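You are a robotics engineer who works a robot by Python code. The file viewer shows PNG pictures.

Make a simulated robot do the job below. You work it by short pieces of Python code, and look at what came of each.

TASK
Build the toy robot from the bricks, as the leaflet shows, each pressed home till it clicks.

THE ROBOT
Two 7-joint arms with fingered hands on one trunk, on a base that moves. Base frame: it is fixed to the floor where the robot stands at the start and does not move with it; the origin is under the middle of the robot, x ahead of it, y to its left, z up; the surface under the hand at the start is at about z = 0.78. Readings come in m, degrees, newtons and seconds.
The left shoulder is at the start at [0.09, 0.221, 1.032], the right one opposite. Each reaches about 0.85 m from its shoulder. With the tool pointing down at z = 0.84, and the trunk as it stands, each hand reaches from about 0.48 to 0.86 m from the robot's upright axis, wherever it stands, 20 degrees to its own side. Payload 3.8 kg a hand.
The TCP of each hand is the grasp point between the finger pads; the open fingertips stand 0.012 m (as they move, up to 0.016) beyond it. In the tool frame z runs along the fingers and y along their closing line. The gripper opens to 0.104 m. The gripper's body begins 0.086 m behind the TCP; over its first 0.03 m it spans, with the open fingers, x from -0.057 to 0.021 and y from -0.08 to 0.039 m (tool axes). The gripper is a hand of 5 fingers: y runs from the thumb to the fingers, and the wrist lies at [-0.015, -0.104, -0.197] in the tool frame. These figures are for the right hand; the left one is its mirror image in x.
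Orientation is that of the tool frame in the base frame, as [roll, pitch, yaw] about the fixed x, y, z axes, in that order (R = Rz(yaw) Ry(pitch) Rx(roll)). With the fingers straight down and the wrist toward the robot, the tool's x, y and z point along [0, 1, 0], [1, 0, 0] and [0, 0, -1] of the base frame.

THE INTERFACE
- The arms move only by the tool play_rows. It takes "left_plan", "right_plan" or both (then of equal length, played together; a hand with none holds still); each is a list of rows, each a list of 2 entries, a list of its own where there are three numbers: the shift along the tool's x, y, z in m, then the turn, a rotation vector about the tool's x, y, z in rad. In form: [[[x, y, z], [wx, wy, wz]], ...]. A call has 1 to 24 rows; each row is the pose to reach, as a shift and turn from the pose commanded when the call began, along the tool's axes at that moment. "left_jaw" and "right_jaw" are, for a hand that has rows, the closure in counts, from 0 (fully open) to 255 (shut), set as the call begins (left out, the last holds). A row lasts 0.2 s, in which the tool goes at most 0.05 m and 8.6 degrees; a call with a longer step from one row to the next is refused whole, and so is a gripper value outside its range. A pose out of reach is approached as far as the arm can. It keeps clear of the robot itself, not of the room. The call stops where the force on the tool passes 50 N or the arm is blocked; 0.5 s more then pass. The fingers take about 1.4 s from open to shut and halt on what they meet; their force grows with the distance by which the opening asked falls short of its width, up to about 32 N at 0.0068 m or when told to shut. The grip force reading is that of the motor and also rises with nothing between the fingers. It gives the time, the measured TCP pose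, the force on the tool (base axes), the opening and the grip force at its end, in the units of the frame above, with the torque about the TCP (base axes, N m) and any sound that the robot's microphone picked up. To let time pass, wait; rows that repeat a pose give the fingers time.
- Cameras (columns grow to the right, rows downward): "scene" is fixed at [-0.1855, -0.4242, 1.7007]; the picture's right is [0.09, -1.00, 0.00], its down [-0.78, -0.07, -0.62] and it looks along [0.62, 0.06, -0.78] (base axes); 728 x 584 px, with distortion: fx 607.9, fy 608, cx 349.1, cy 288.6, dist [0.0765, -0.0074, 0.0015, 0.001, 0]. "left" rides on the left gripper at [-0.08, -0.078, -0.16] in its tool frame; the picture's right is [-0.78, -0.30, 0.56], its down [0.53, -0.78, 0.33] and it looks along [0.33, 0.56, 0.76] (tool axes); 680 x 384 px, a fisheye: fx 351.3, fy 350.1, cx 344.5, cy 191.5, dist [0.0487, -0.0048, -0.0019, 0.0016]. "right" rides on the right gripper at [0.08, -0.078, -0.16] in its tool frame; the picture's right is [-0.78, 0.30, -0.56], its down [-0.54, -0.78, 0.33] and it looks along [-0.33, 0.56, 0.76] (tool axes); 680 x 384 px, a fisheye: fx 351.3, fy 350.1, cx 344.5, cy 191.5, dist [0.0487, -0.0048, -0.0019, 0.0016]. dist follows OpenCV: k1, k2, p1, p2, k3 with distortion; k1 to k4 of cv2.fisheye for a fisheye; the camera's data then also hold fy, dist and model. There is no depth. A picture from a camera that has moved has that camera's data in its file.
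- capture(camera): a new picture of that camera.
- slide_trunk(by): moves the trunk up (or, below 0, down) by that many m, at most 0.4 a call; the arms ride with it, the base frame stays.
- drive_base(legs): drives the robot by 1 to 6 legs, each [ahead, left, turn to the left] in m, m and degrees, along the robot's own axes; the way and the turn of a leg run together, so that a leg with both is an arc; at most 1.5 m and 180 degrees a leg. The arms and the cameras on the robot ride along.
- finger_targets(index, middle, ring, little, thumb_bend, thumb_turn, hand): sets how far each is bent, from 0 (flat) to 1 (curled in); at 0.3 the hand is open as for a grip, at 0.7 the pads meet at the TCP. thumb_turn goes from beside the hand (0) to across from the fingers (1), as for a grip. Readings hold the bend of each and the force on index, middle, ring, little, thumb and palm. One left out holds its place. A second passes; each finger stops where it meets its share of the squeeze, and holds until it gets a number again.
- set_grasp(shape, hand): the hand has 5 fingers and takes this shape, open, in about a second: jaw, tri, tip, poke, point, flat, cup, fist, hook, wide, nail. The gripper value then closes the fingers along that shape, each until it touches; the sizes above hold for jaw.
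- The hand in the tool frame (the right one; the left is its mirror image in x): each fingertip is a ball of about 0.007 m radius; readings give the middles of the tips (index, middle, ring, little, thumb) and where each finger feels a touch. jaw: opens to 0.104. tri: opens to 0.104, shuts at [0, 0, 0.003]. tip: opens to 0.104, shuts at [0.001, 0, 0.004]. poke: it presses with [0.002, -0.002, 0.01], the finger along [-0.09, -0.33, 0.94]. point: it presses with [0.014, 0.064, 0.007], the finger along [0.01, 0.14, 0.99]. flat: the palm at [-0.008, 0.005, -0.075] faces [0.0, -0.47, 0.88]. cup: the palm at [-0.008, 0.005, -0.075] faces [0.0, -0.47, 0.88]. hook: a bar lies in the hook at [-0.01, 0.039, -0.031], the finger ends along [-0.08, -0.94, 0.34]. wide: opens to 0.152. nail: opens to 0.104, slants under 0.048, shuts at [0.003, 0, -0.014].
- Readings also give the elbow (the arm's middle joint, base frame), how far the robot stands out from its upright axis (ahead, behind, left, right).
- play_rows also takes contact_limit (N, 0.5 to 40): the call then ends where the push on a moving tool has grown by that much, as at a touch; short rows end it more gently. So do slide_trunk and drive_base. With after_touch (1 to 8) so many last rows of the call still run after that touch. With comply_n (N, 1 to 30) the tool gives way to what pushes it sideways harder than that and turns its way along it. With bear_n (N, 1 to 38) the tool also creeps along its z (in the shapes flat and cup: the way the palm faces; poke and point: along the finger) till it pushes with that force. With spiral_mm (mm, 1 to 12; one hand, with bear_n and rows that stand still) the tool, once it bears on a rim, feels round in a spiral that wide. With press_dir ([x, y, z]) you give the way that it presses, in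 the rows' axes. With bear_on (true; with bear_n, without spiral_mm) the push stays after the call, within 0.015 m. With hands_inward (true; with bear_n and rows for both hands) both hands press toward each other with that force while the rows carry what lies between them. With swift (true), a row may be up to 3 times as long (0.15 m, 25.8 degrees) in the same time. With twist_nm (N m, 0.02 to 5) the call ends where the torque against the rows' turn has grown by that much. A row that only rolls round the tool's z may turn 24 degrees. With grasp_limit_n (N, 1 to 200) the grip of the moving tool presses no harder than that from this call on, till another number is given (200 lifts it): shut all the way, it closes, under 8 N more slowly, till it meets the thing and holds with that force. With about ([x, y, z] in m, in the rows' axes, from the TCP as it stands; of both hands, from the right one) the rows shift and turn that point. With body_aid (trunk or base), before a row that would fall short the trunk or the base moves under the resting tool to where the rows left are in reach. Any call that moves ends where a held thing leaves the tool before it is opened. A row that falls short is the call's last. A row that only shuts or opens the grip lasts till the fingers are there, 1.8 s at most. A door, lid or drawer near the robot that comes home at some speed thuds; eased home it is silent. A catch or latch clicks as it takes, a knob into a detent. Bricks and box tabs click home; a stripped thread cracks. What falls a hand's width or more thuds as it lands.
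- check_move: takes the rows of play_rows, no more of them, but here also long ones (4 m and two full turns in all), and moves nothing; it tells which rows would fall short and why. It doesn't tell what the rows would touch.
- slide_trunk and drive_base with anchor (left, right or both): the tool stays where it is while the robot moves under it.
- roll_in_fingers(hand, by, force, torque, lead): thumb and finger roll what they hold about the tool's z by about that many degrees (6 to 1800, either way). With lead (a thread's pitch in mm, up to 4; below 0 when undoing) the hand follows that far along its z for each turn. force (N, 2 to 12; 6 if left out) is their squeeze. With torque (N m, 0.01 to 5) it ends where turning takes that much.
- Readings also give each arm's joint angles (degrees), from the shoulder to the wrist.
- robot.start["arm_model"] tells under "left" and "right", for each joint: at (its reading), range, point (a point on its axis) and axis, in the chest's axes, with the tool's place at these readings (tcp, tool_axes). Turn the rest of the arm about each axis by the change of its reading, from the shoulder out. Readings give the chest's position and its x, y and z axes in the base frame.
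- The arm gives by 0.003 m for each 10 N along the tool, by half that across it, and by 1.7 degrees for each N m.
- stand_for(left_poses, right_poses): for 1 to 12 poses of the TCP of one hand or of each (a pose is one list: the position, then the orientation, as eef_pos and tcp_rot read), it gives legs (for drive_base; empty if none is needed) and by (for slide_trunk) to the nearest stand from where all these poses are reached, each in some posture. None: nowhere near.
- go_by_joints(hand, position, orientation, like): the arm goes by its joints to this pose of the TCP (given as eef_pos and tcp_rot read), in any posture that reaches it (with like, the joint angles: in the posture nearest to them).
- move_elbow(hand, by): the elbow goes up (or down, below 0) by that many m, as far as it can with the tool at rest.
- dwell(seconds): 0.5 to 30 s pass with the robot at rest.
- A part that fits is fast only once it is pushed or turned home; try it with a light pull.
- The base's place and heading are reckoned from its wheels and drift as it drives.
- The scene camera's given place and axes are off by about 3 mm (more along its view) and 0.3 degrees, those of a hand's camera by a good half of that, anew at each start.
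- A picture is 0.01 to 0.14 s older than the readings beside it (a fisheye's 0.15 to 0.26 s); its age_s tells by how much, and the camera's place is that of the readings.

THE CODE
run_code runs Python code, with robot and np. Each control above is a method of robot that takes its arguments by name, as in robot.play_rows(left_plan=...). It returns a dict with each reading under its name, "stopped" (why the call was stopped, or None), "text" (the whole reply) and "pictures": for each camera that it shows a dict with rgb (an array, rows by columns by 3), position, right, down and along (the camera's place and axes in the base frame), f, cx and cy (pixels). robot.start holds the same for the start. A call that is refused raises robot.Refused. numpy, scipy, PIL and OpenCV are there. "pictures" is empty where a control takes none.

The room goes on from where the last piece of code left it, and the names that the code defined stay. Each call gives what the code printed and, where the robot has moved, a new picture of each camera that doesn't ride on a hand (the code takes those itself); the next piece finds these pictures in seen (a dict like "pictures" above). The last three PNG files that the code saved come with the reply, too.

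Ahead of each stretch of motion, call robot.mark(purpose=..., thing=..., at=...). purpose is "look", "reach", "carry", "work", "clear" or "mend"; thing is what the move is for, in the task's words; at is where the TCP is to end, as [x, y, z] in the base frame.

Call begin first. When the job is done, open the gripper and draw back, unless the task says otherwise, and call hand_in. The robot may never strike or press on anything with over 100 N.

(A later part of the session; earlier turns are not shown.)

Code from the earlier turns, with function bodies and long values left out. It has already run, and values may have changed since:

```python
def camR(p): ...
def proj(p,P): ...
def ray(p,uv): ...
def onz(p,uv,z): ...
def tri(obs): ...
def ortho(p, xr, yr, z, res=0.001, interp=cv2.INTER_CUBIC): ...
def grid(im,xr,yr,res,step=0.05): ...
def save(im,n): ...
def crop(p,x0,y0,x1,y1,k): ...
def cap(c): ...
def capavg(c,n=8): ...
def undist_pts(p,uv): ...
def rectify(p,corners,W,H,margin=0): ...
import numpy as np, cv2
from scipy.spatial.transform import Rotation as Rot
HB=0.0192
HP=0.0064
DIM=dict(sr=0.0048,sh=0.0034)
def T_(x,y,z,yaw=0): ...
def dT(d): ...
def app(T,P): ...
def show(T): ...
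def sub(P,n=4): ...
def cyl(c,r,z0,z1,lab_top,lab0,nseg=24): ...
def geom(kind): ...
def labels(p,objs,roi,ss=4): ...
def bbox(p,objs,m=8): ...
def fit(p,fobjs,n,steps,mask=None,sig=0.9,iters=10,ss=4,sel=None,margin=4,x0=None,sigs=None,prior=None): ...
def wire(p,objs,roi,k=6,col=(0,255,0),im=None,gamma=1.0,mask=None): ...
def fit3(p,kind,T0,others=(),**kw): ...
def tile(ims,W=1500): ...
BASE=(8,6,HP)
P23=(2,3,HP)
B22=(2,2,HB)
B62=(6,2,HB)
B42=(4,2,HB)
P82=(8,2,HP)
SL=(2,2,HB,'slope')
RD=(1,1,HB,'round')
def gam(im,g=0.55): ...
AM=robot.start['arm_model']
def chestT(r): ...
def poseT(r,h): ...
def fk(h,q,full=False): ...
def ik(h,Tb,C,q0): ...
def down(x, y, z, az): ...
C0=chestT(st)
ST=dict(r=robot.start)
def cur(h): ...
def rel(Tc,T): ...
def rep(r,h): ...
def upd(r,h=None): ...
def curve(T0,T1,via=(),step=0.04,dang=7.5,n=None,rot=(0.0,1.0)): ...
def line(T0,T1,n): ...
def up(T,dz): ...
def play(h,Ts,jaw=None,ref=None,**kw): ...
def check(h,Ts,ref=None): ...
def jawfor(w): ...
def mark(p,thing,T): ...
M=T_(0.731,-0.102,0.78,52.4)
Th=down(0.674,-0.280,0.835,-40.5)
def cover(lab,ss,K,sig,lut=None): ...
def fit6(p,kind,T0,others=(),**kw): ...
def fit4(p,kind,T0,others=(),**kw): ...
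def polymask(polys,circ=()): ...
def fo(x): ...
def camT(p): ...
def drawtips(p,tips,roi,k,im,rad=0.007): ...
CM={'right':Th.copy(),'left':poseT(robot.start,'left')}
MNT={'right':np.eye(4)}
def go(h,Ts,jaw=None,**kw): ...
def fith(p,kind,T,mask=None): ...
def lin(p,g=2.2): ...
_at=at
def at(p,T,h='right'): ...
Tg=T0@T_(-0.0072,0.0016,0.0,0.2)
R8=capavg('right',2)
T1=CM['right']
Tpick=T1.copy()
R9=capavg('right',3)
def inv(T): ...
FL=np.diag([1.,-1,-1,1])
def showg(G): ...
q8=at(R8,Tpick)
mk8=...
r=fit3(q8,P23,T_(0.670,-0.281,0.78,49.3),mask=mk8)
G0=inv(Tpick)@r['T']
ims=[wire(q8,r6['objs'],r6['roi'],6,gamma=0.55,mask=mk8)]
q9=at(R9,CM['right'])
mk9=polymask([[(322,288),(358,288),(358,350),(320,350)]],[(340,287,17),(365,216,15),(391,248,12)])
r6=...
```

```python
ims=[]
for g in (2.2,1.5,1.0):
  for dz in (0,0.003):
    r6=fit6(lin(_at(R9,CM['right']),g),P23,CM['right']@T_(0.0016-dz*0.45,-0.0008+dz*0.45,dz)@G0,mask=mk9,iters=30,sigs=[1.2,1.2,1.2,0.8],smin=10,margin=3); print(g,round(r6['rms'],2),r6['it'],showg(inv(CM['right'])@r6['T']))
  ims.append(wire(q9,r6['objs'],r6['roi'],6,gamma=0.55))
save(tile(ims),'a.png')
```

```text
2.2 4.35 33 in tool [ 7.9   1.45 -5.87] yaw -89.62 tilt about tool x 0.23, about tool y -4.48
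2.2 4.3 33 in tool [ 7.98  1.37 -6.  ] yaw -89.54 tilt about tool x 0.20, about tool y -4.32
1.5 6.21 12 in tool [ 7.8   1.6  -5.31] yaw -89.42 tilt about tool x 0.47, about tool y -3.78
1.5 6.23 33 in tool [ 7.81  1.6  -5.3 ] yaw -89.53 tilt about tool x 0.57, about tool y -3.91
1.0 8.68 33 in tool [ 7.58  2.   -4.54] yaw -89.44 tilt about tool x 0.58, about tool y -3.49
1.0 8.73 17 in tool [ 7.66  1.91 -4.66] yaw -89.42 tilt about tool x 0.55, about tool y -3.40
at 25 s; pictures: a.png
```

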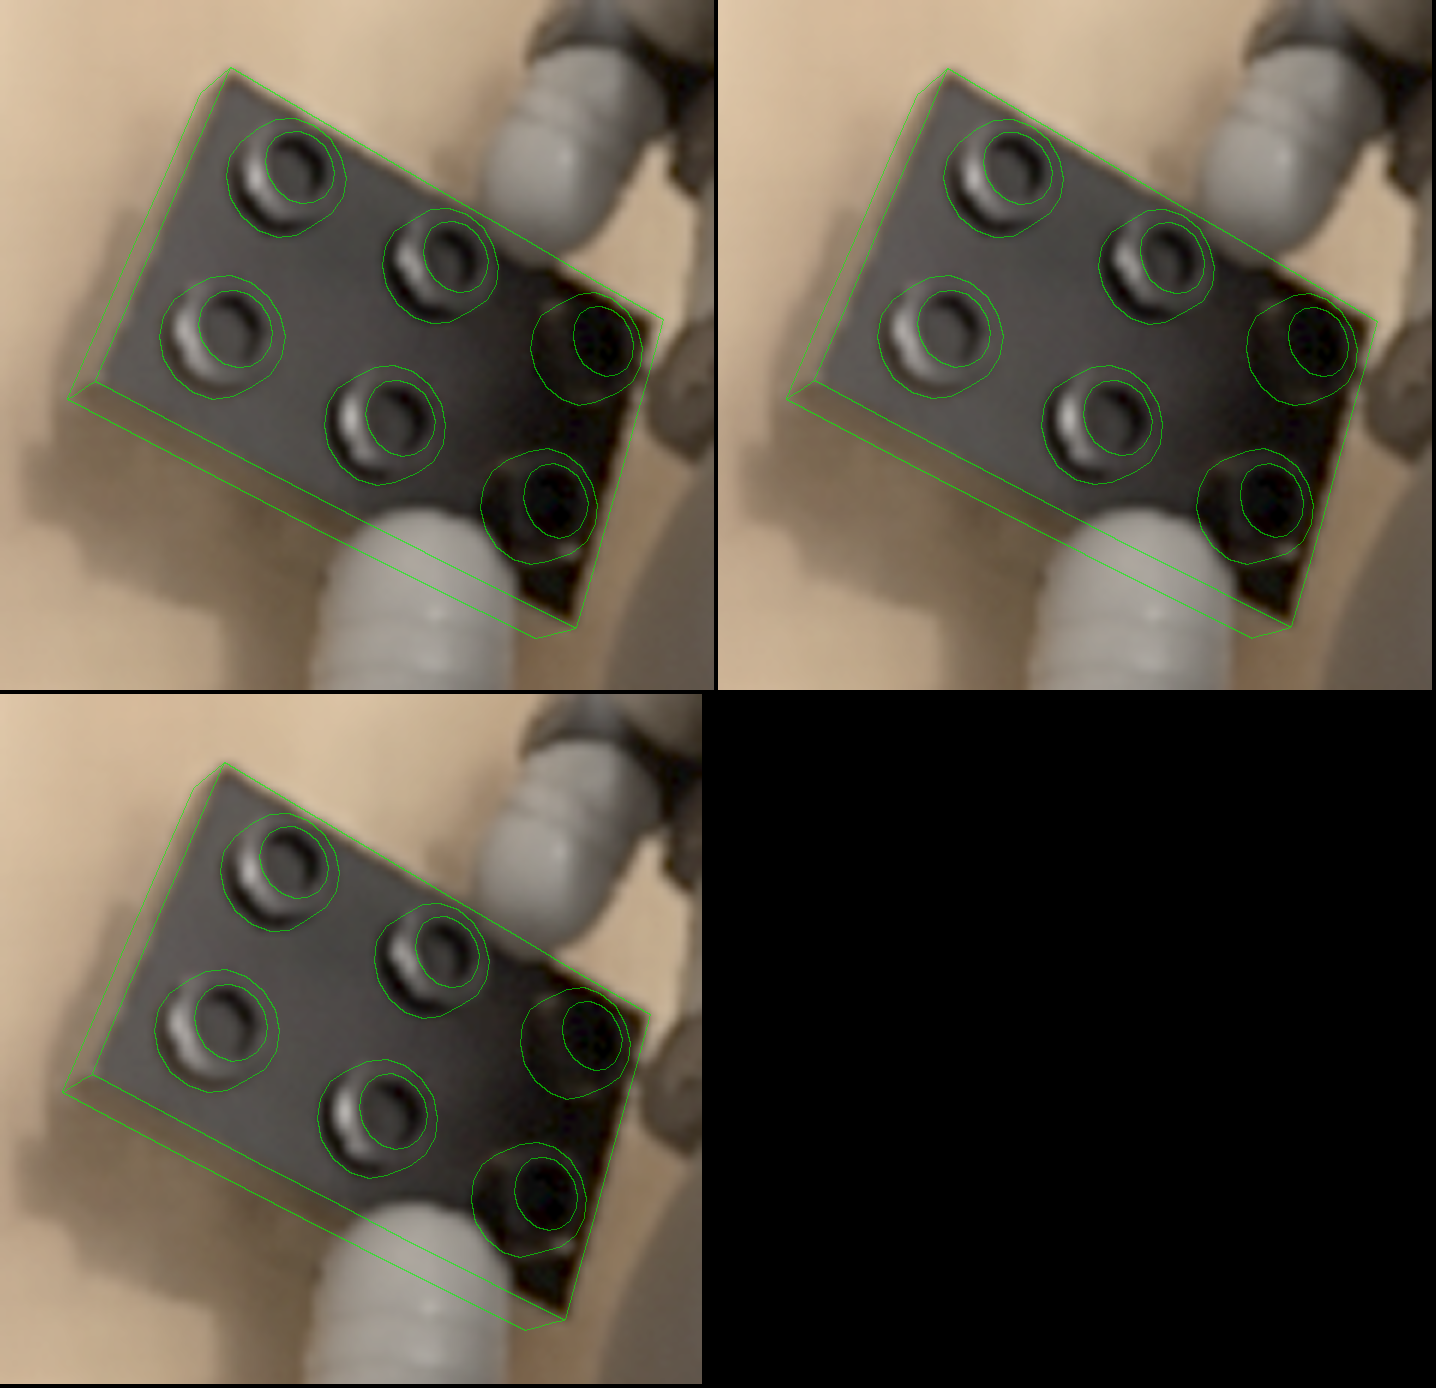

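```python
r6=fit6(q9,P23,CM['right']@T_(0.0016,-0.0008,0)@G0,mask=mk9,iters=30,sigs=[1.2,1.2,1.2,0.8],smin=10,margin=3); G=inv(CM['right'])@r6['T']
M=T_(0.7268,-0.1052,0.78,52.5)
SPOT=dict(footL=T_(-0.032,-0.008,HP),footR=T_(0.032,-0.008,HP),legL=T_(-0.032,0,2*HP),legR=T_(0.032,0,2*HP),hip=T_(0,0,2*HP+HB),torso=T_(0,0,2*HP+2*HB),sh=T_(0,0,2*HP+3*HB),
 handL=T_(-0.048,-0.008,3*HP+3*HB),handR=T_(0.048,-0.008,3*HP+3*HB),head=T_(0,0,3*HP+3*HB),visor=T_(0,0,3*HP+4*HB),ant=T_(0.008,0.008,3*HP+5*HB))
KIND=dict(footL=P23,footR=P23,legL=B22,legR=B22,hip=B62,torso=B42,sh=P82,handL=P23,handR=P23,head=B22,visor=SL,ant=RD)
Tp=M@SPOT['footL']@inv(G); Tv=up(Tp,0.011); print(show(Tv))
path=curve(CM['right'],Tv,via=[(0.685,-0.25,0.825),Tv[:3,3]+[0,-0.005,0.03]],step=0.03)
check('right',path,CM['right'])
mark('carry','black 2x3 plate (first foot)',Tp)
r=go('right',path)
print(r['right_fingertips'],r.get('right_touch'))
R10=capavg('right',3); save(crop(R10,140,84,540,384,3),'r.png')
```

```text
pos [ 718.65 -141.14  790.93] rpy [179.77  -4.48 142.14]
7 rows: right hand would fall short: row 5, 6, 7 (row 5: joint 1, 2 at its end (1 is at the shoulder); short by 0.008 m and 0.0 degrees; another posture of the arm reaches the last pose; with body_aid the robot looks for a place from which the rows are in reach)
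right fingertips at the last pose, as now bent (base frame): [[0.731, -0.122, 0.804], [0.728, -0.151, 0.847], [0.74, -0.163, 0.851], [0.749, -0.17, 0.856], [0.706, -0.156, 0.804]]
t=26.5 stop=None right: pos [ 710.6 -174.4  811.4] rot [-180.0, -2.9, 141.1] F [1.3, -0.5, 0.3] M [-0.03, 0.02, 0.06] open 0.0262 grip 6.2 ff [5.5, 0.1, 0.0, 0.1, 5.4, 0.0]
   > right hand out of reach, approached as far as the arm can: row 5 (row 5: joint 1, 2 at its end (1 is at the shoulder); short by 0.006 m and 0.0 degrees)
   > right joints allow a turn about the tool's z of: [60.0, 0.0]
[[0.0028, 0.0203, -0.014], [-0.0093, -0.002, -0.0592], [-0.0244, -0.0057, -0.0665], [-0.0372, -0.0047, -0.0709], [0.0024, -0.0219, -0.0143]] [[-0.0009, 0.0149, -0.0101], None, None, None, [-0.0007, -0.0158, -0.0082]]
at 26 s; pictures: scene, r.png
```

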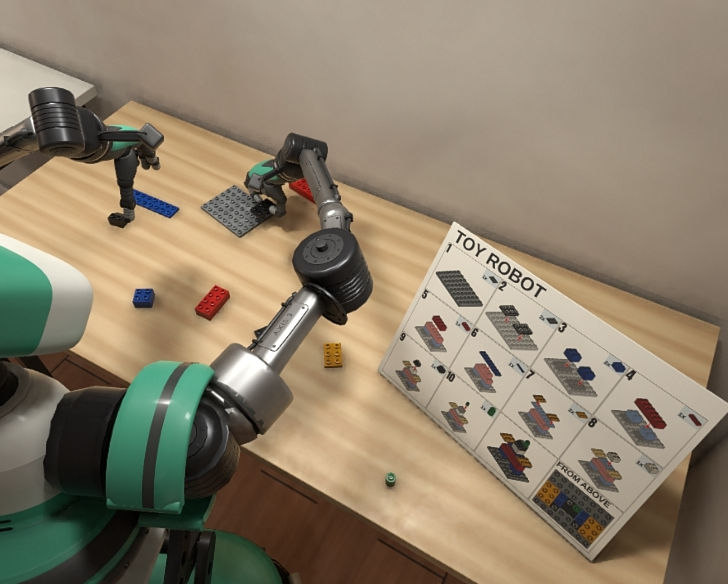

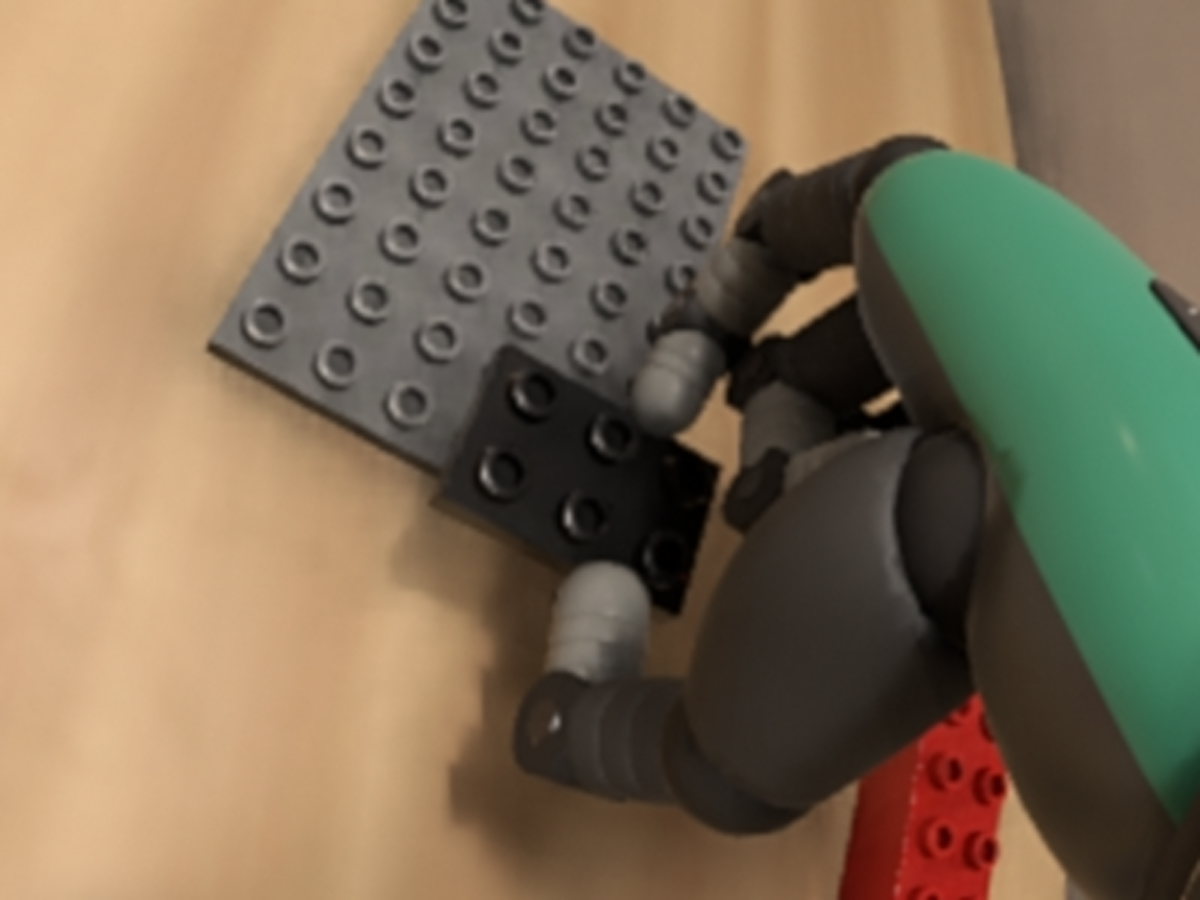

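```python
r=ST['r']; qn=r['right_joint angles']; print(qn,r['right_elbow'],r['chest position'],r['robot x, y, heading'],r['trunk travel left (down, up)'],r['stands out'])
CM['right']=cur('right')
def jac(h,q):
    m=AM[h]; T=np.eye(4); Jv=[];P=[];A=[]
    for i in range(7):
        ax=np.array(m['axis'][i]); ax=ax/np.linalg.norm(ax); pt=np.array(m['point'][i]); P.append(app(T,pt)); A.append(T[:3,:3]@ax)
        R=Rot.from_rotvec(ax*np.radians(q[i]-m['at'][i])).as_matrix(); B=np.eye(4); B[:3,:3]=R; B[:3,3]=pt-R@pt; T=T@B
    E=np.eye(4); E[:3,:3]=np.array(m['tool_axes']).T; E[:3,3]=m['tcp']; T=T@E
    J=np.array([np.r_[np.cross(a,T[:3,3]-p),a] for a,p in zip(A,P)]).T
    return T,J,np.array(P)
def simik(h,q,Ts,C,sub=6,verbose=False):
    q=np.array(q,float); rg=np.array(AM[h]['range']); Tprev=C@fk(h,q); out=[]
    for T in Ts:
        for Tt in line(Tprev,T,sub):
            Tc=inv(C)@Tt
            for it in range(4):
                Tq,J,P=jac(h,q); e=np.r_[Tc[:3,3]-Tq[:3,3],Rot.from_matrix(Tc[:3,:3]@Tq[:3,:3].T).as_rotvec()]; free=np.ones(7,bool)
                for k in range(3):
                    Jf=J*free; dq=np.degrees(Jf.T@np.linalg.solve(Jf@Jf.T+1e-4*np.eye(6),e)); bad=((q+dq<rg[:,0])|(q+dq>rg[:,1]))&free
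                    if not bad.any(): break
                    free&=~bad
                q=np.clip(q+dq,rg[:,0],rg[:,1])
        Tprev=T; out.append((q.copy(),np.linalg.norm(e[:3])*1000,app(C,P)))
    return out
o=simik('right',robot.start['right_joint angles'],curve(poseT(robot.start,'right'),Th,via=[(0.52,-0.33,1.02),(0.674,-0.280,0.92)]),C0); print('first move simulated',np.round(o[-1][0]),o[-1][1])
def sp(n,az,dz=0.0): P=(M@SPOT[n])[:3,3]; return down(P[0],P[1],P[2]+dz,az)
targets=dict(footL=Tp,footR=M@SPOT['footR']@inv(G),blackA=down(0.421,-0.228,0.773,33.5),blueA=down(0.474,0.02,0.80,7),blueB=down(0.619,-0.338,0.80,53),hip=sp('hip',-37.5,0.015),red6=down(0.798,-0.253,0.80,-35.3),red4=down(0.476,-0.112,0.8,67),blue8=down(0.731,0.086,0.773,-23),slope=down(0.675,0.134,0.8,75),visor=sp('visor',52.5,0.015))
for dx,dy,da in [(0,0,0),(0.03,0.06,0),(0.05,0.1,0),(0,0,12),(0.05,0.15,0),(0.08,0.2,0)]:
    C=T_(dx,dy,0,da)@C0; print((dx,dy,da),end=' ')
    for k,T in targets.items():
        q,e=ik('right',T,C,qn); print(k,round(e),end='; ')
    print()
```

```text
[-65.6, 146.9, 68.9, 56.0, 131.3, -51.2, -41.2] [0.3503, -0.3599, 1.0565] [0.054, -0.0007, 1.042] [0.0016, -0.0015, -0.1] [-0.125, 0.331] [0.776, 0.328, 0.324, 0.43]
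first move simulated [ 77.  38. -47.  86.  28. -98.  66.] 3.8109787445887206e-08
(0, 0, 0) footL 22; footR 63; blackA 0; blueA 19; blueB 0; hip 62; red6 46; red4 0; blue8 167; slope 136; visor 25; 
(0.03, 0.06, 0) footL 0; footR 26; blackA 0; blueA 0; blueB 0; hip 18; red6 11; red4 0; blue8 116; slope 83; visor 0; 
(0.05, 0.1, 0) footL 0; footR 5; blackA 0; blueA 0; blueB 0; hip 0; red6 0; red4 0; blue8 83; slope 49; visor 0; 
(0, 0, 12) footL 0; footR 0; blackA 9; blueA 0; blueB 0; hip 0; red6 0; red4 0; blue8 89; slope 53; visor 0; 
(0.05, 0.15, 0) footL 0; footR 0; blackA 0; blueA 7; blueB 0; hip 0; red6 0; red4 0; blue8 54; slope 23; visor 0; 
(0.08, 0.2, 0) footL 0; footR 0; blackA 0; blueA 35; blueB 0; hip 0; red6 0; red4 0; blue8 14; slope 0; visor 0;
at 26 s; pictures: none, as the robot has not moved
```

```python
def ikm(h,Tb,C,q0,mg=4):
    Tc=inv(C)@Tb; rg=np.array(AM[h]['range'],float); rg[:,0]+=mg; rg[:,1]-=mg; rg[3,0]=15; q=np.clip(np.array(q0,float),rg[:,0],rg[:,1])
    for it in range(60):
        Tq,J,P=jac(h,q); e=np.r_[Tc[:3,3]-Tq[:3,3],0.2*Rot.from_matrix(Tc[:3,:3]@Tq[:3,:3].T).as_rotvec()]; J=J*np.r_[1,1,1,.2,.2,.2][:,None]; free=np.ones(7,bool)
        if np.linalg.norm(e)<2e-4: break
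        for k in range(4):
            Jf=J*free; dq=np.degrees(Jf.T@np.linalg.solve(Jf@Jf.T+4e-4*np.eye(6),e)); bad=(((q<=rg[:,0])&(dq<0))|((q>=rg[:,1])&(dq>0)))&free
            if not bad.any(): break
            free&=~bad
        dq*=min(1,15/max(np.abs(dq).max(),1e-9)); q=np.clip(q+dq,rg[:,0],rg[:,1])
    return q,np.linalg.norm(e)*1000
TG=dict(footL=[Tp],footR=[M@SPOT['footR']@inv(G)],hip=[sp('hip',-37.5,0.015)],sh=[sp('sh',-37.5,0.02)],handR=[sp('handR',52.5,0)],visor=[sp('visor',52.5,0.04)],
 blackA=[down(0.421,-0.228,0.773,33.5)],blueA=[down(0.474,0.02,0.80,a) for a in(7,-83,97)],blueB=[down(0.619,-0.338,0.80,a) for a in (53,-37)],red6=[down(0.798,-0.253,0.80,-35.3)],red4=[down(0.476,-0.112,0.8,a) for a in (67,-113)],blue8=[down(0.731,0.086,0.773,-23)],slope=[down(0.675,0.134,0.8,75)],yelA=[down(0.386,-0.35,0.773,9)],white=[down(0.677,-0.573,0.8,a) for a in(-36,-126,54)],green=[down(0.168,-0.46,0.8,a) for a in (0,-45,-90,45)])
qf=[-47,135,55,85,100,-62,20]
print(' '*16,' '.join(f'{k[:6]:>6}' for k in TG))
for s in (0,0.08,0.16,0.24,0.32):
    for da in (0,8,16,24):
        C=T_(0.411*s,0.912*s,0,da)@C0
        print(f's {s:.2f} head {da:3d} ',' '.join(f"{min(ikm('right',T,C,qf)[1] for T in Ts):6.0f}" for Ts in TG.values()))
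```

```text
footL  footR    hip     sh  handR  visor blackA  blueA  blueB   red6   red4  blue8  slope   yelA  white  green
s 0.00 head   0      36     79     77     73     73     37      0     10      0     60      0    186    155      7      0      0
s 0.00 head   8       0     29     28     25     23      0     15      0      0     13      0    131     97     15      0      0
s 0.00 head  16       0      0      0      0      0      0     26      0      0      0      0     80     42     16      0      0
s 0.00 head  24       0      0      0      0      0      0     30      0      0      0      0     31      0     12      0      0
s 0.08 head   0       0     34     25     22     27      0      0      0      0     19      0    124     91      0      0      0
s 0.08 head   8       0      0      0      0      0      0      7      0      0      0      0     73     37      0      0      0
s 0.08 head  16       0      0      0      0      0      0     11      0      0      0      0     25      0      0      0      0
s 0.08 head  24       0      0      0      0      0      0      9      0      0      0      0      0      0      0      0      0
s 0.16 head   0       0      0      0      0      0      0      0      0      0      0      0     66     32      0      1      0
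s 0.16 head   8       0      0      0      0      0      0      0      0      0      0      0     18      0      0      0      0
s 0.16 head  16       0      0      0      0      0      0      0      0      0      0      0      0      0      0      0      0
s 0.16 head  24       0      0      0      0      0      0      0      0      0      0      0      0      0      0      0      0
s 0.24 head   0       0      0      0      0      0      0      0      0      0      0      0     12      0      0     26      0
s 0.24 head   8       0      0      0      0      0      0      0      0      0      0      0      0      0      0     21      0
s 0.24 head  16       0      0      0      0      0      0      0      0      0      0      0      0      0      0     21      0
s 0.24 head  24       0      0      0      0      0      0      0      0      0      0      0      0      0      0     26      0
s 0.32 head   0       0      0      0      0      0      0      0      0      0      0      0      0      0      0     64      0
s 0.32 head   8       0      0      0      0      0      0      0      0      0      0      0      0      0      0     53      0
s 0.32 head  16       0      0      0      0      0      0      0      0      0      0      0      0      0      0     56      0
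s 0.32 head  24       0      0      0      0      0      0      0      0      0      0      0      0      0      0     63      0
at 26 s; pictures: none, as the robot has not moved
```

```python
S2=capavg('scene',2); L2=capavg('left',2)
save(tile([gam(crop(S2,0,300,320,584,3),0.55),crop(L2,0,100,300,384,2)],1600),'a.png')
print(onz(S2,[[20,358],[60,378],[40,360]],0.0)); print(onz(S2,[[20,358],[60,378]],0.72)); print('white table',onz(S2,[[95,87],[0,48],[0,140]],0.78))
print('poster',ray(L2,[[55,180],[100,245]]),onz(L2,[[100,245]],0.78))
```

```text
[[ 0.7716  0.7267 -0.    ]
 [ 0.7108  0.5736  0.    ]
 [ 0.7695  0.6616  0.    ]]
[[0.3664 0.2395 0.72  ]
 [0.3314 0.1512 0.72  ]]
white table [[1.131  0.3505 0.78  ]
 [1.2722 0.6552 0.78  ]
 [0.9009 0.4913 0.78  ]]
poster [[ 0.6201  0.7753 -0.1202]
 [ 0.5035  0.8173 -0.2802]] [[1.1872 1.13   0.78  ]]
at 26 s; pictures: a.png
```

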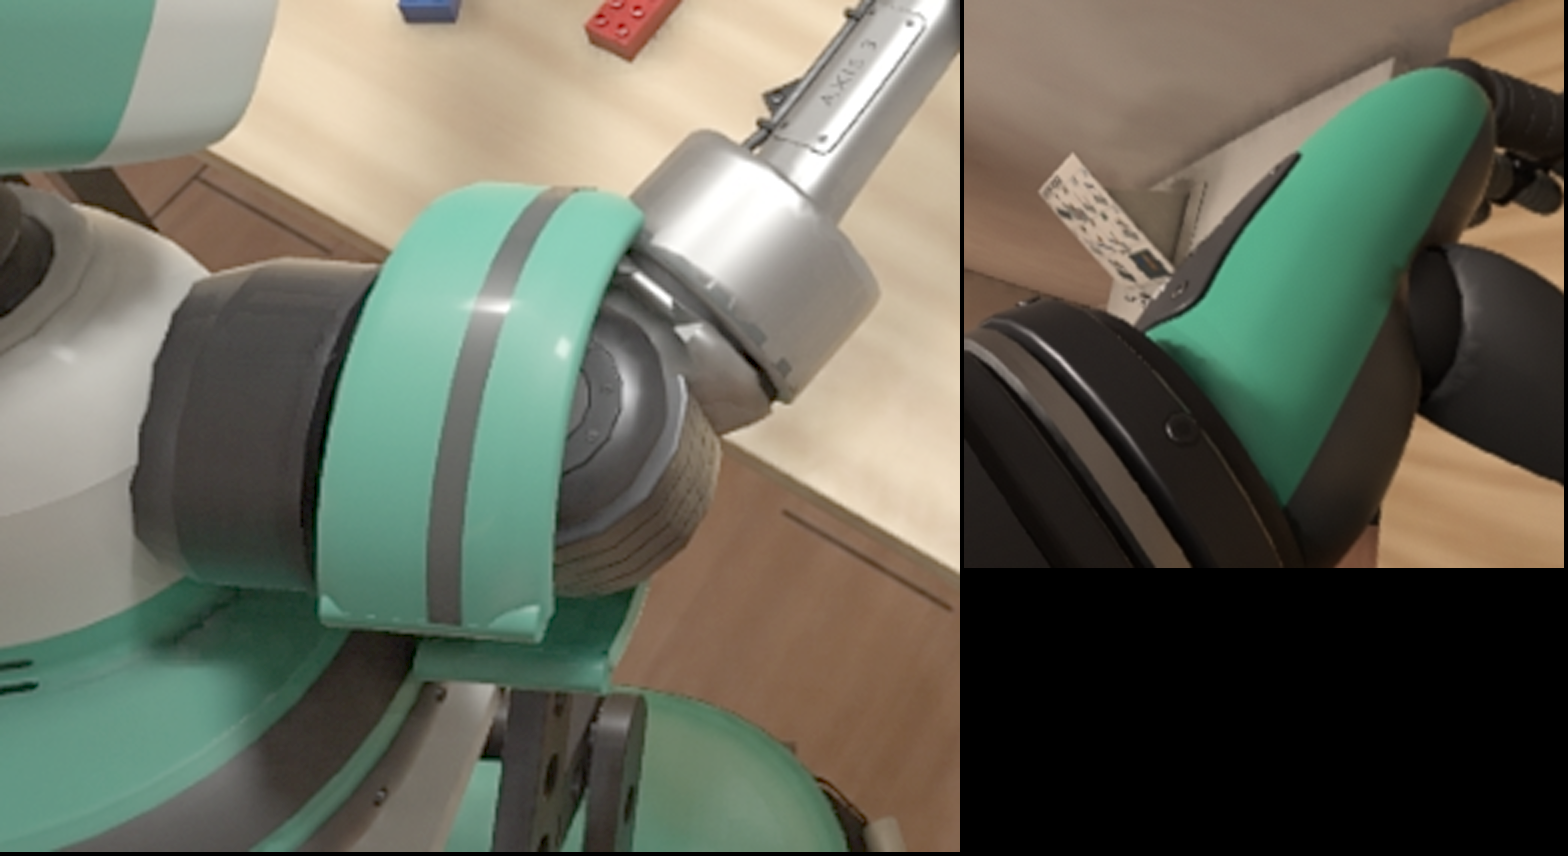

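```python
mark('carry','black 2x3 plate (first foot)',Tp)
r=upd(robot.drive_base(legs=[[0.095,0.164,12]],anchor='right'),['right','left'])
print(r['right_joint angles'],r['robot x, y, heading'],r['chest position'],r['right_fingertips'],r.get('right_touch'))
R11=capavg('right',3); L3=capavg('left',3); save(tile([crop(R11,140,84,540,384,1.5),crop(L3,0,0,680,384,2)],1400),'r.png')
```

```text
t=30.8 stop=None right: pos [ 709.8 -171.3  810.1] rot [179.6, -3.2, 141.6] F [-0.6, -1.0, -0.1] M [0.0, 0.02, -0.02] open 0.0268 grip 6.2 ff [5.9, 0.0, 0.1, 0.0, 5.8, 0.0]
t=30.8 stop=None left: pos [ 569.1  239.5 1046.1] rot [-179.8, 0.0, 102.2] F [-0.7, -0.8, 0.1] M [-0.01, 0.02, 0.0] open 0.1038 grip 0.2 ff [0.0, 0.0, 0.0, 0.0, 0.0, 0.0]
[-53.2, 98.0, 62.6, 79.0, 125.4, -60.1, -52.5] [0.0784, 0.1711, 12.3] [0.1285, 0.1845, 1.0431] [[0.0028, 0.0203, -0.014], [-0.0093, -0.002, -0.0592], [-0.0244, -0.0057, -0.0665], [-0.0372, -0.0047, -0.0709], [0.0025, -0.0217, -0.0141]] [[-0.0007, 0.0152, -0.0091], None, None, None, [0.0007, -0.0172, -0.0094]]
at 31 s; pictures: scene, r.png
```

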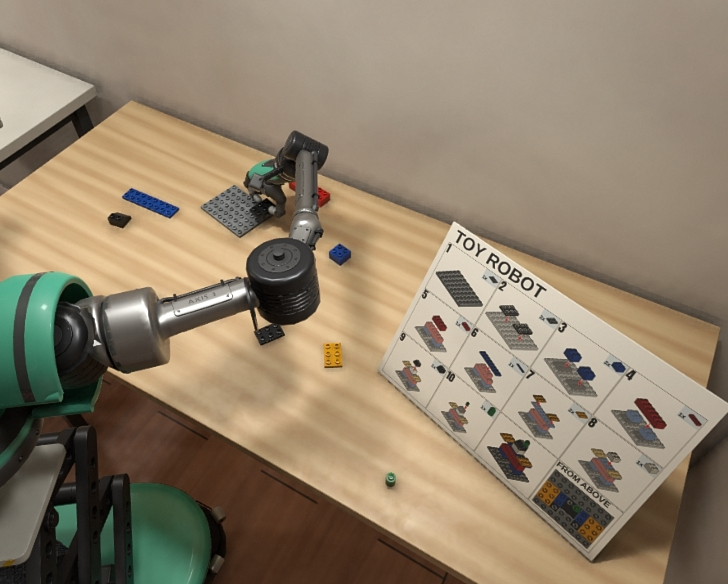

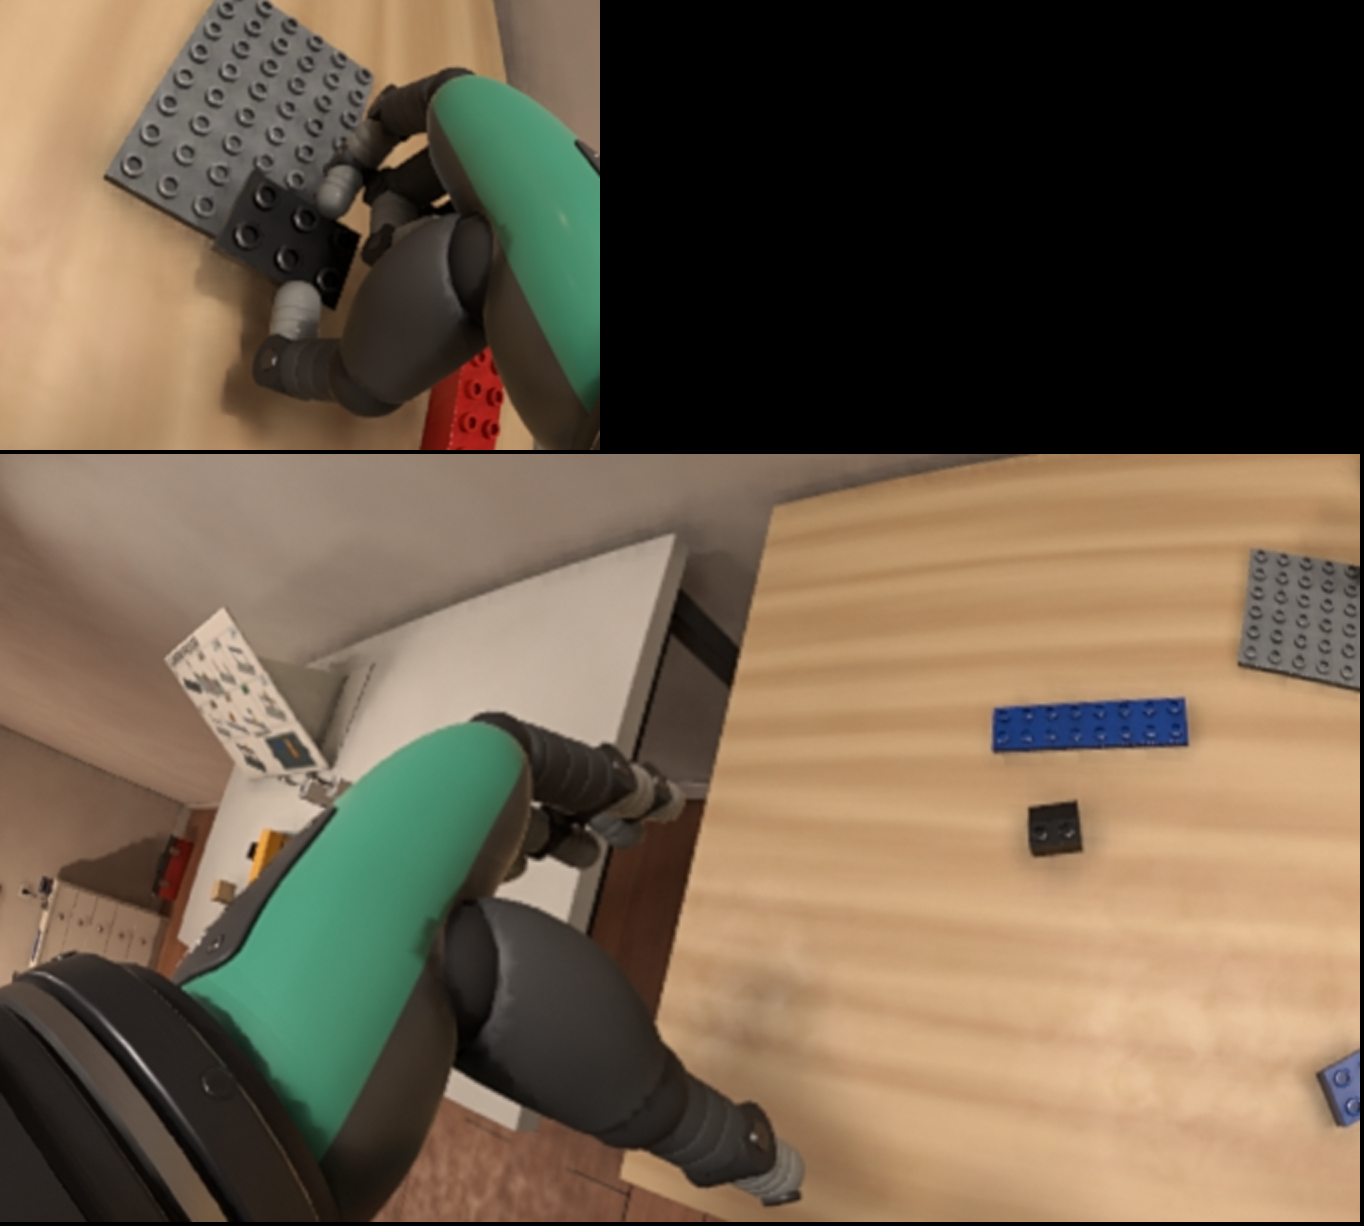

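```python
BODY=[(440,126),(680,100),(680,384),(400,384),(366,345),(366,295),(376,266),(400,238),(425,226),(424,160)]
MK_NAIL32=polymask([BODY,[(321,286),(359,286),(359,306),(372,306),(372,384),(306,350),(308,316),(320,305)],[(349,212),(355,187),(371,170),(385,148),(398,138),(440,126),(440,230),(400,262),(379,262),(379,225)]],[(340,287,18),(364,214,15)])
BUILT=[]
def model(Mx): return [(BASE,Mx)]+[(KIND[n],Mx@SPOT[n]) for n in BUILT]
def fitmodel(q,M0,mask,held=(),dof=6,coarse=True,**kw):
    v=M0[:3,3]-q['position']; dist=np.linalg.norm(v); v=v/dist; a=np.cross(v,[0.3,0.2,1]); a/=np.linalg.norm(a); Bv=np.array([a,np.cross(v,a),v])
    s=0.4*dist/q['f']; R=0.06; sel=list(range(1+len(BUILT)))
    if coarse:
        g=lambda x:T_(x[0],x[1],0)@M0@T_(0,0,0,np.degrees(x[2]))
        r=fit(q,lambda x:model(g(x))+list(held),3,[s,s,s/R],mask=mask,sel=sel,iters=2,**kw); M1=g(r['x'])
    else: M1=M0
    if dof==6: g=lambda x:T_(*(x[:3]@Bv))@M1@dT(np.r_[0,0,0,x[3:6]]); stp=[s,s,s*dist/R,2*s/R,2*s/R,s/R]
    elif dof==4: g=lambda x:T_(*(x[:3]@Bv))@M1@dT(np.r_[0,0,0,0,0,x[3]]); stp=[s,s,s*dist/R,s/R]
    else: g=lambda x:T_(x[0],x[1],0)@M1@T_(0,0,0,np.degrees(x[2])); stp=[s,s,s/R]
    kw.pop('sigs',None)
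    r=fit(q,lambda x:model(g(x))+list(held),dof,stp,mask=mask,sel=sel,sigs=[1.2,1.2,0.8],iters=10,**kw); r['T']=g(r['x']); return r
def fitheld(q,kind,G,mask,others=(),dof=6,sigs=[1.2,1.2,0.8],**kw):
    f={6:fit6,4:fit4,3:fit3}[dof]
    r=f(q,kind,q['T']@G,others=others,mask=mask,iters=15,sigs=sigs,smin=10,margin=3,**kw); r['G']=inv(q['T'])@r['T']; return r
CM['right']=cur('right'); q=at(R11,CM['right'])
rm=fitmodel(q,M,MK_NAIL32,held=[(P23,q['T']@G)]); print('base',show(rm['T']),rm['rms'])
rh=fitheld(q,P23,G,MK_NAIL32,others=model(rm['T'])); print(showg(G)); print(showg(rh['G']),rh['rms'])
save(wire(q,model(rm['T'])+[(P23,rh['T'])],(190,60,420,320),4,gamma=0.7,mask=MK_NAIL32),'a.png')
```

```text
base pos [ 729.87 -100.7   780.56] rpy [ 0.01 -0.22 52.49] 5.093866603803374
in tool [ 7.9   1.45 -5.87] yaw -89.62 tilt about tool x 0.23, about tool y -4.48
in tool [ 8.34  0.68 -5.93] yaw -90.47 tilt about tool x -0.83, about tool y -0.72 3.480023675345755
at 31 s; pictures: a.png
```

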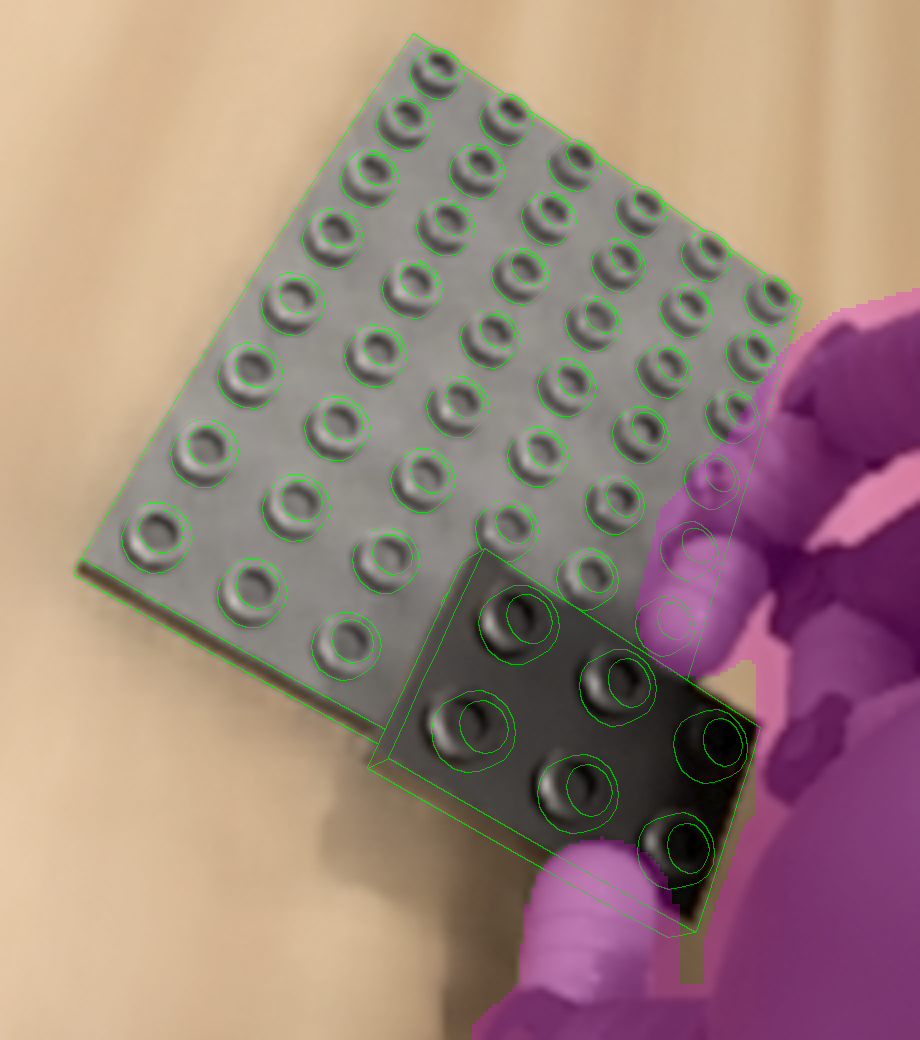

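```python
src=open('bf.py').read()
src=src.replace("return dict(x=x,","return dict(cost=float(np.mean(np.log1p((e/6)**2))),x=x,")
open('bf.py','w').write(src); D_=dict(DIM); exec(src); DIM.update(D_)
M1=rm['T']
def rotG(G,a,piv=(0.001,0,-0.010)): return T_(*piv)@dT([0,0,0,0,np.radians(a),0])@T_(*(-np.array(piv)))@G
ims=[]
for nm,pic,Tt,Mx in (('R11',R11,CM['right'],M1),):
  for g in (1.0,1.6):
    qq=lin(_at(pic,Tt),g); res=[]
    for a in (0,-4,-8,-12):
        rh=fitheld(qq,P23,rotG(G,a),MK_NAIL32,others=model(Mx)); res.append(rh); print(g,a,showg(rh['G']),round(rh['cost'],3))
    rh=min(res,key=lambda r:r['cost']); ims.append(wire(q,[(P23,rh['T'])],(275,185,395,305),6,gamma=0.55))
ims+= [gam(crop(R9,275,185,395,305,4)),gam(crop(R10,275,185,395,305,4)),gam(crop(R11,275,185,395,305,4))]
save(tile(ims,1500),'a.png')
```

```text
1.0 0 in tool [ 8.02  1.8  -4.28] yaw -91.87 tilt about tool x -2.14, about tool y -5.54 0.811
1.0 -4 in tool [ 8.04  1.76 -4.32] yaw -91.86 tilt about tool x -2.06, about tool y -5.52 0.817
1.0 -8 in tool [ 8.08  1.75 -4.33] yaw -91.74 tilt about tool x -2.06, about tool y -5.34 0.815
1.0 -12 in tool [ 8.05  1.76 -4.31] yaw -91.82 tilt about tool x -2.06, about tool y -5.44 0.812
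1.6 0 in tool [ 7.5   1.82 -3.96] yaw -90.62 tilt about tool x -1.47, about tool y -1.85 0.463
1.6 -4 in tool [ 8.01  1.7  -4.51] yaw -92.04 tilt about tool x -2.23, about tool y -5.98 0.396
1.6 -8 in tool [ 8.08  1.63 -4.62] yaw -92.01 tilt about tool x -2.22, about tool y -5.85 0.396
1.6 -12 in tool [ 8.05  1.68 -4.52] yaw -92.02 tilt about tool x -2.21, about tool y -5.85 0.394
at 31 s; pictures: a.png
```

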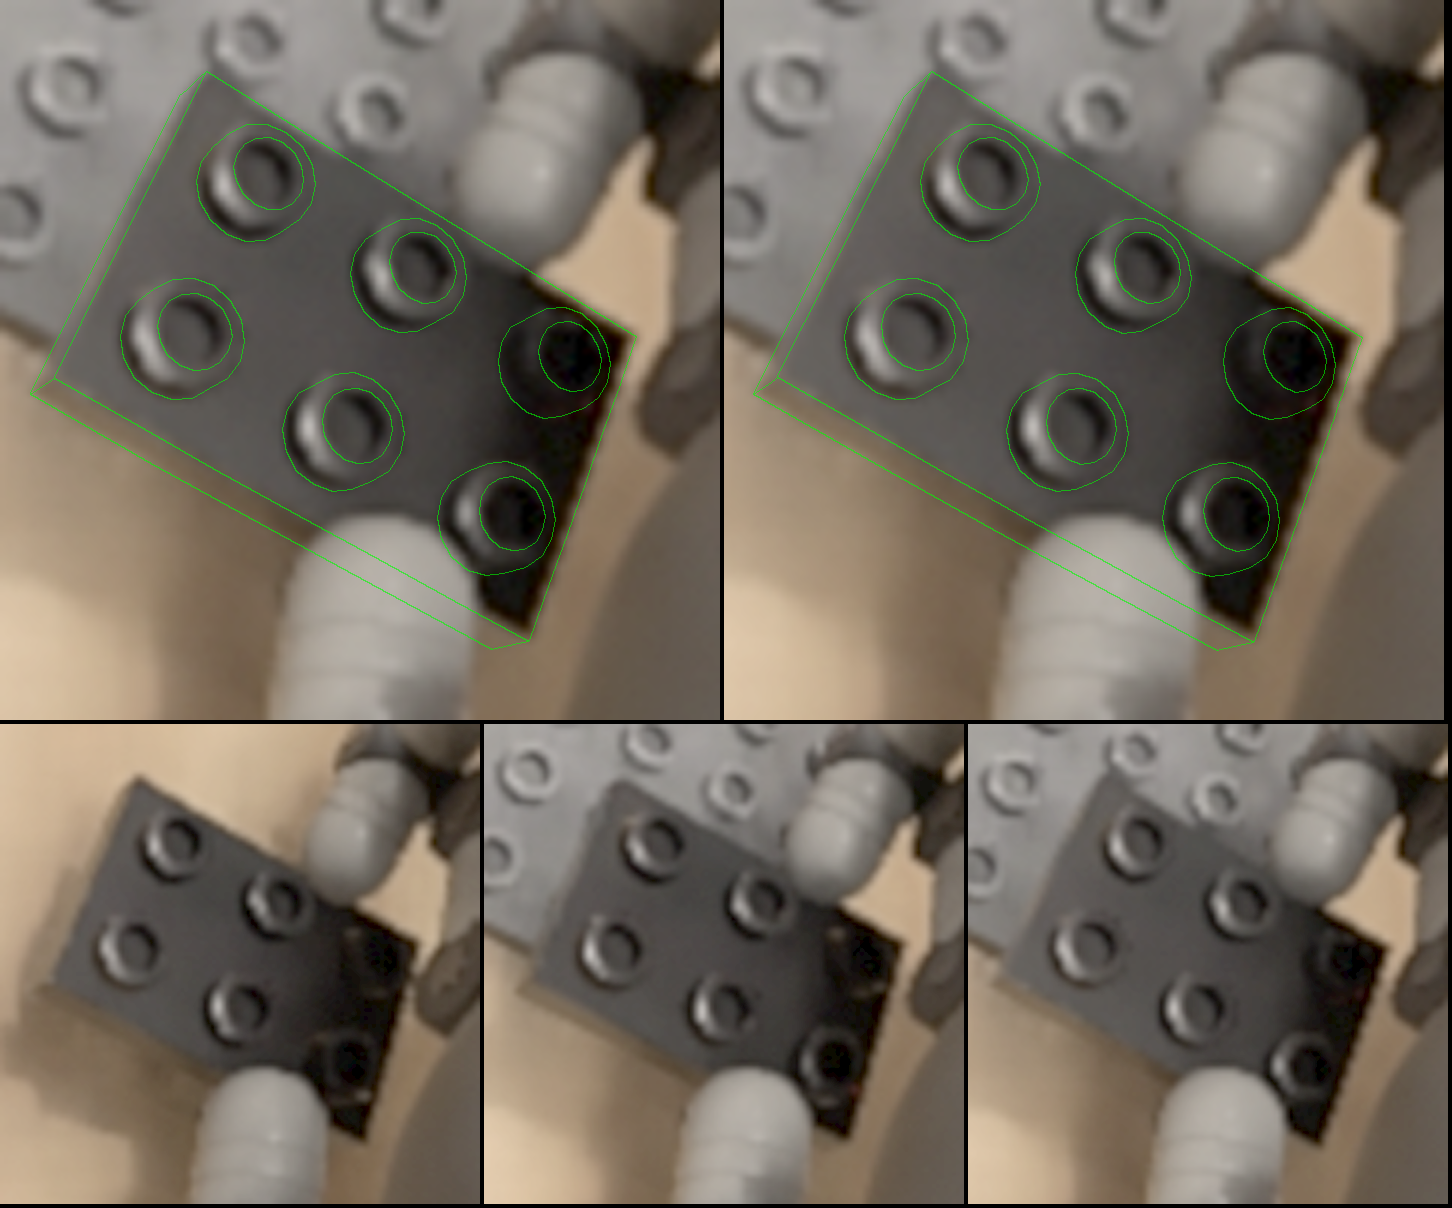

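```python
def held_multi(pic,Tt,kind,G,mask,others,h='right',tilts=(0,-3,3),bias=0.0):
    qq=lin(_at(pic,Tt,h),1.3); res=[fitheld(qq,kind,rotG(G,a),mask,others=others) for a in tilts]
    rh=min(res,key=lambda r:r['cost']); r2=fitheld(at(pic,Tt,h),kind,rh['G'],mask,others=others,sigs=[])
    print('  g1.3',showg(rh['G']),round(rh['cost'],3)); print('  g2.2',showg(r2['G']),round(r2['cost'],3))
    Gn=r2['G'].copy(); v=Gn[:3,3]-MNT[h][:3,3]; Gn[:3,3]-=bias*v/np.linalg.norm(v); return Gn
G=held_multi(R11,CM['right'],P23,rh['G'],MK_NAIL32,model(M1),bias=0.0005); print(showg(G))
def safe(h,Ts):
    t=robot.check_move(**{h+'_plan':[rel(CM[h],T) for T in Ts]})['text']
    ok=t.startswith('every row is in reach')
    if not ok: print('CHECK:',t)
    return ok
M=T_(M1[0,3],M1[1,3],M1[2,3],np.degrees(np.arctan2(M1[1,0],M1[0,0])))
Tp=M@SPOT['footL']@inv(G); Tv=up(Tp,0.0046+0.004); print(show(Tv))
path=curve(CM['right'],Tv,via=[Tv[:3,3]+[0,-0.003,0.016]],step=0.02,n=5)
if safe('right',path):
    r=go('right',path); print(r['right_joint angles'],r.get('right_touch'))
    R12=capavg('right',3); q=at(R12,CM['right'])
    rm=fitmodel(q,M,MK_NAIL32,held=[(P23,q['T']@G)]); print('base',show(rm['T']),rm['rms'])
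    G=held_multi(R12,CM['right'],P23,G,MK_NAIL32,model(rm['T']),bias=0.0005)
    print('held vs spot',show(inv(rm['T']@SPOT['footL'])@q['T']@G))
    save(wire(q,model(rm['T'])+[(P23,q['T']@G)],(200,80,420,340),5,gamma=0.6),'a.png')
```

```text
g1.3 in tool [ 8.09  1.67 -4.49] yaw -91.89 tilt about tool x -2.08, about tool y -5.58 0.563
  g2.2 in tool [ 8.36  1.19 -5.37] yaw -92.21 tilt about tool x -2.17, about tool y -5.86 0.217
in tool [ 8.55  0.98 -5.78] yaw -92.21 tilt about tool x -2.17, about tool y -5.86
pos [ 722.48 -136.54  788.98] rpy [-177.82   -5.85  144.47]
t=32.2 stop=None right: pos [ 722.2 -136.7  788.7] rot [-178.1, -5.9, 144.5] F [-0.4, -0.2, 0.2] M [0.0, 0.02, 0.05] open 0.0258 grip 6.1 ff [5.4, 0.1, 0.0, 0.1, 5.4, 0.0]
   > right joints allow a turn about the tool's z of: [190.0, -50.0]
[-54.8, 106.6, 57.6, 74.4, 131.5, -58.7, -54.4] [[0.0016, 0.0151, -0.0101], None, None, None, [0.0008, -0.0152, -0.0089]]
base pos [ 729.13 -100.78  780.31] rpy [ 0.02 -0.02 52.53] 6.153120758192329
  g1.3 in tool [ 7.92  1.35 -4.59] yaw -90.23 tilt about tool x 0.71, about tool y -8.24 0.549
  g2.2 in tool [ 8.    1.25 -5.37] yaw -89.76 tilt about tool x 0.47, about tool y -9.76 0.177
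held vs spot pos [ 0.58 -0.87  8.83] rpy [-3.91  2.67  2.37]
at 32 s; pictures: scene, a.png
```

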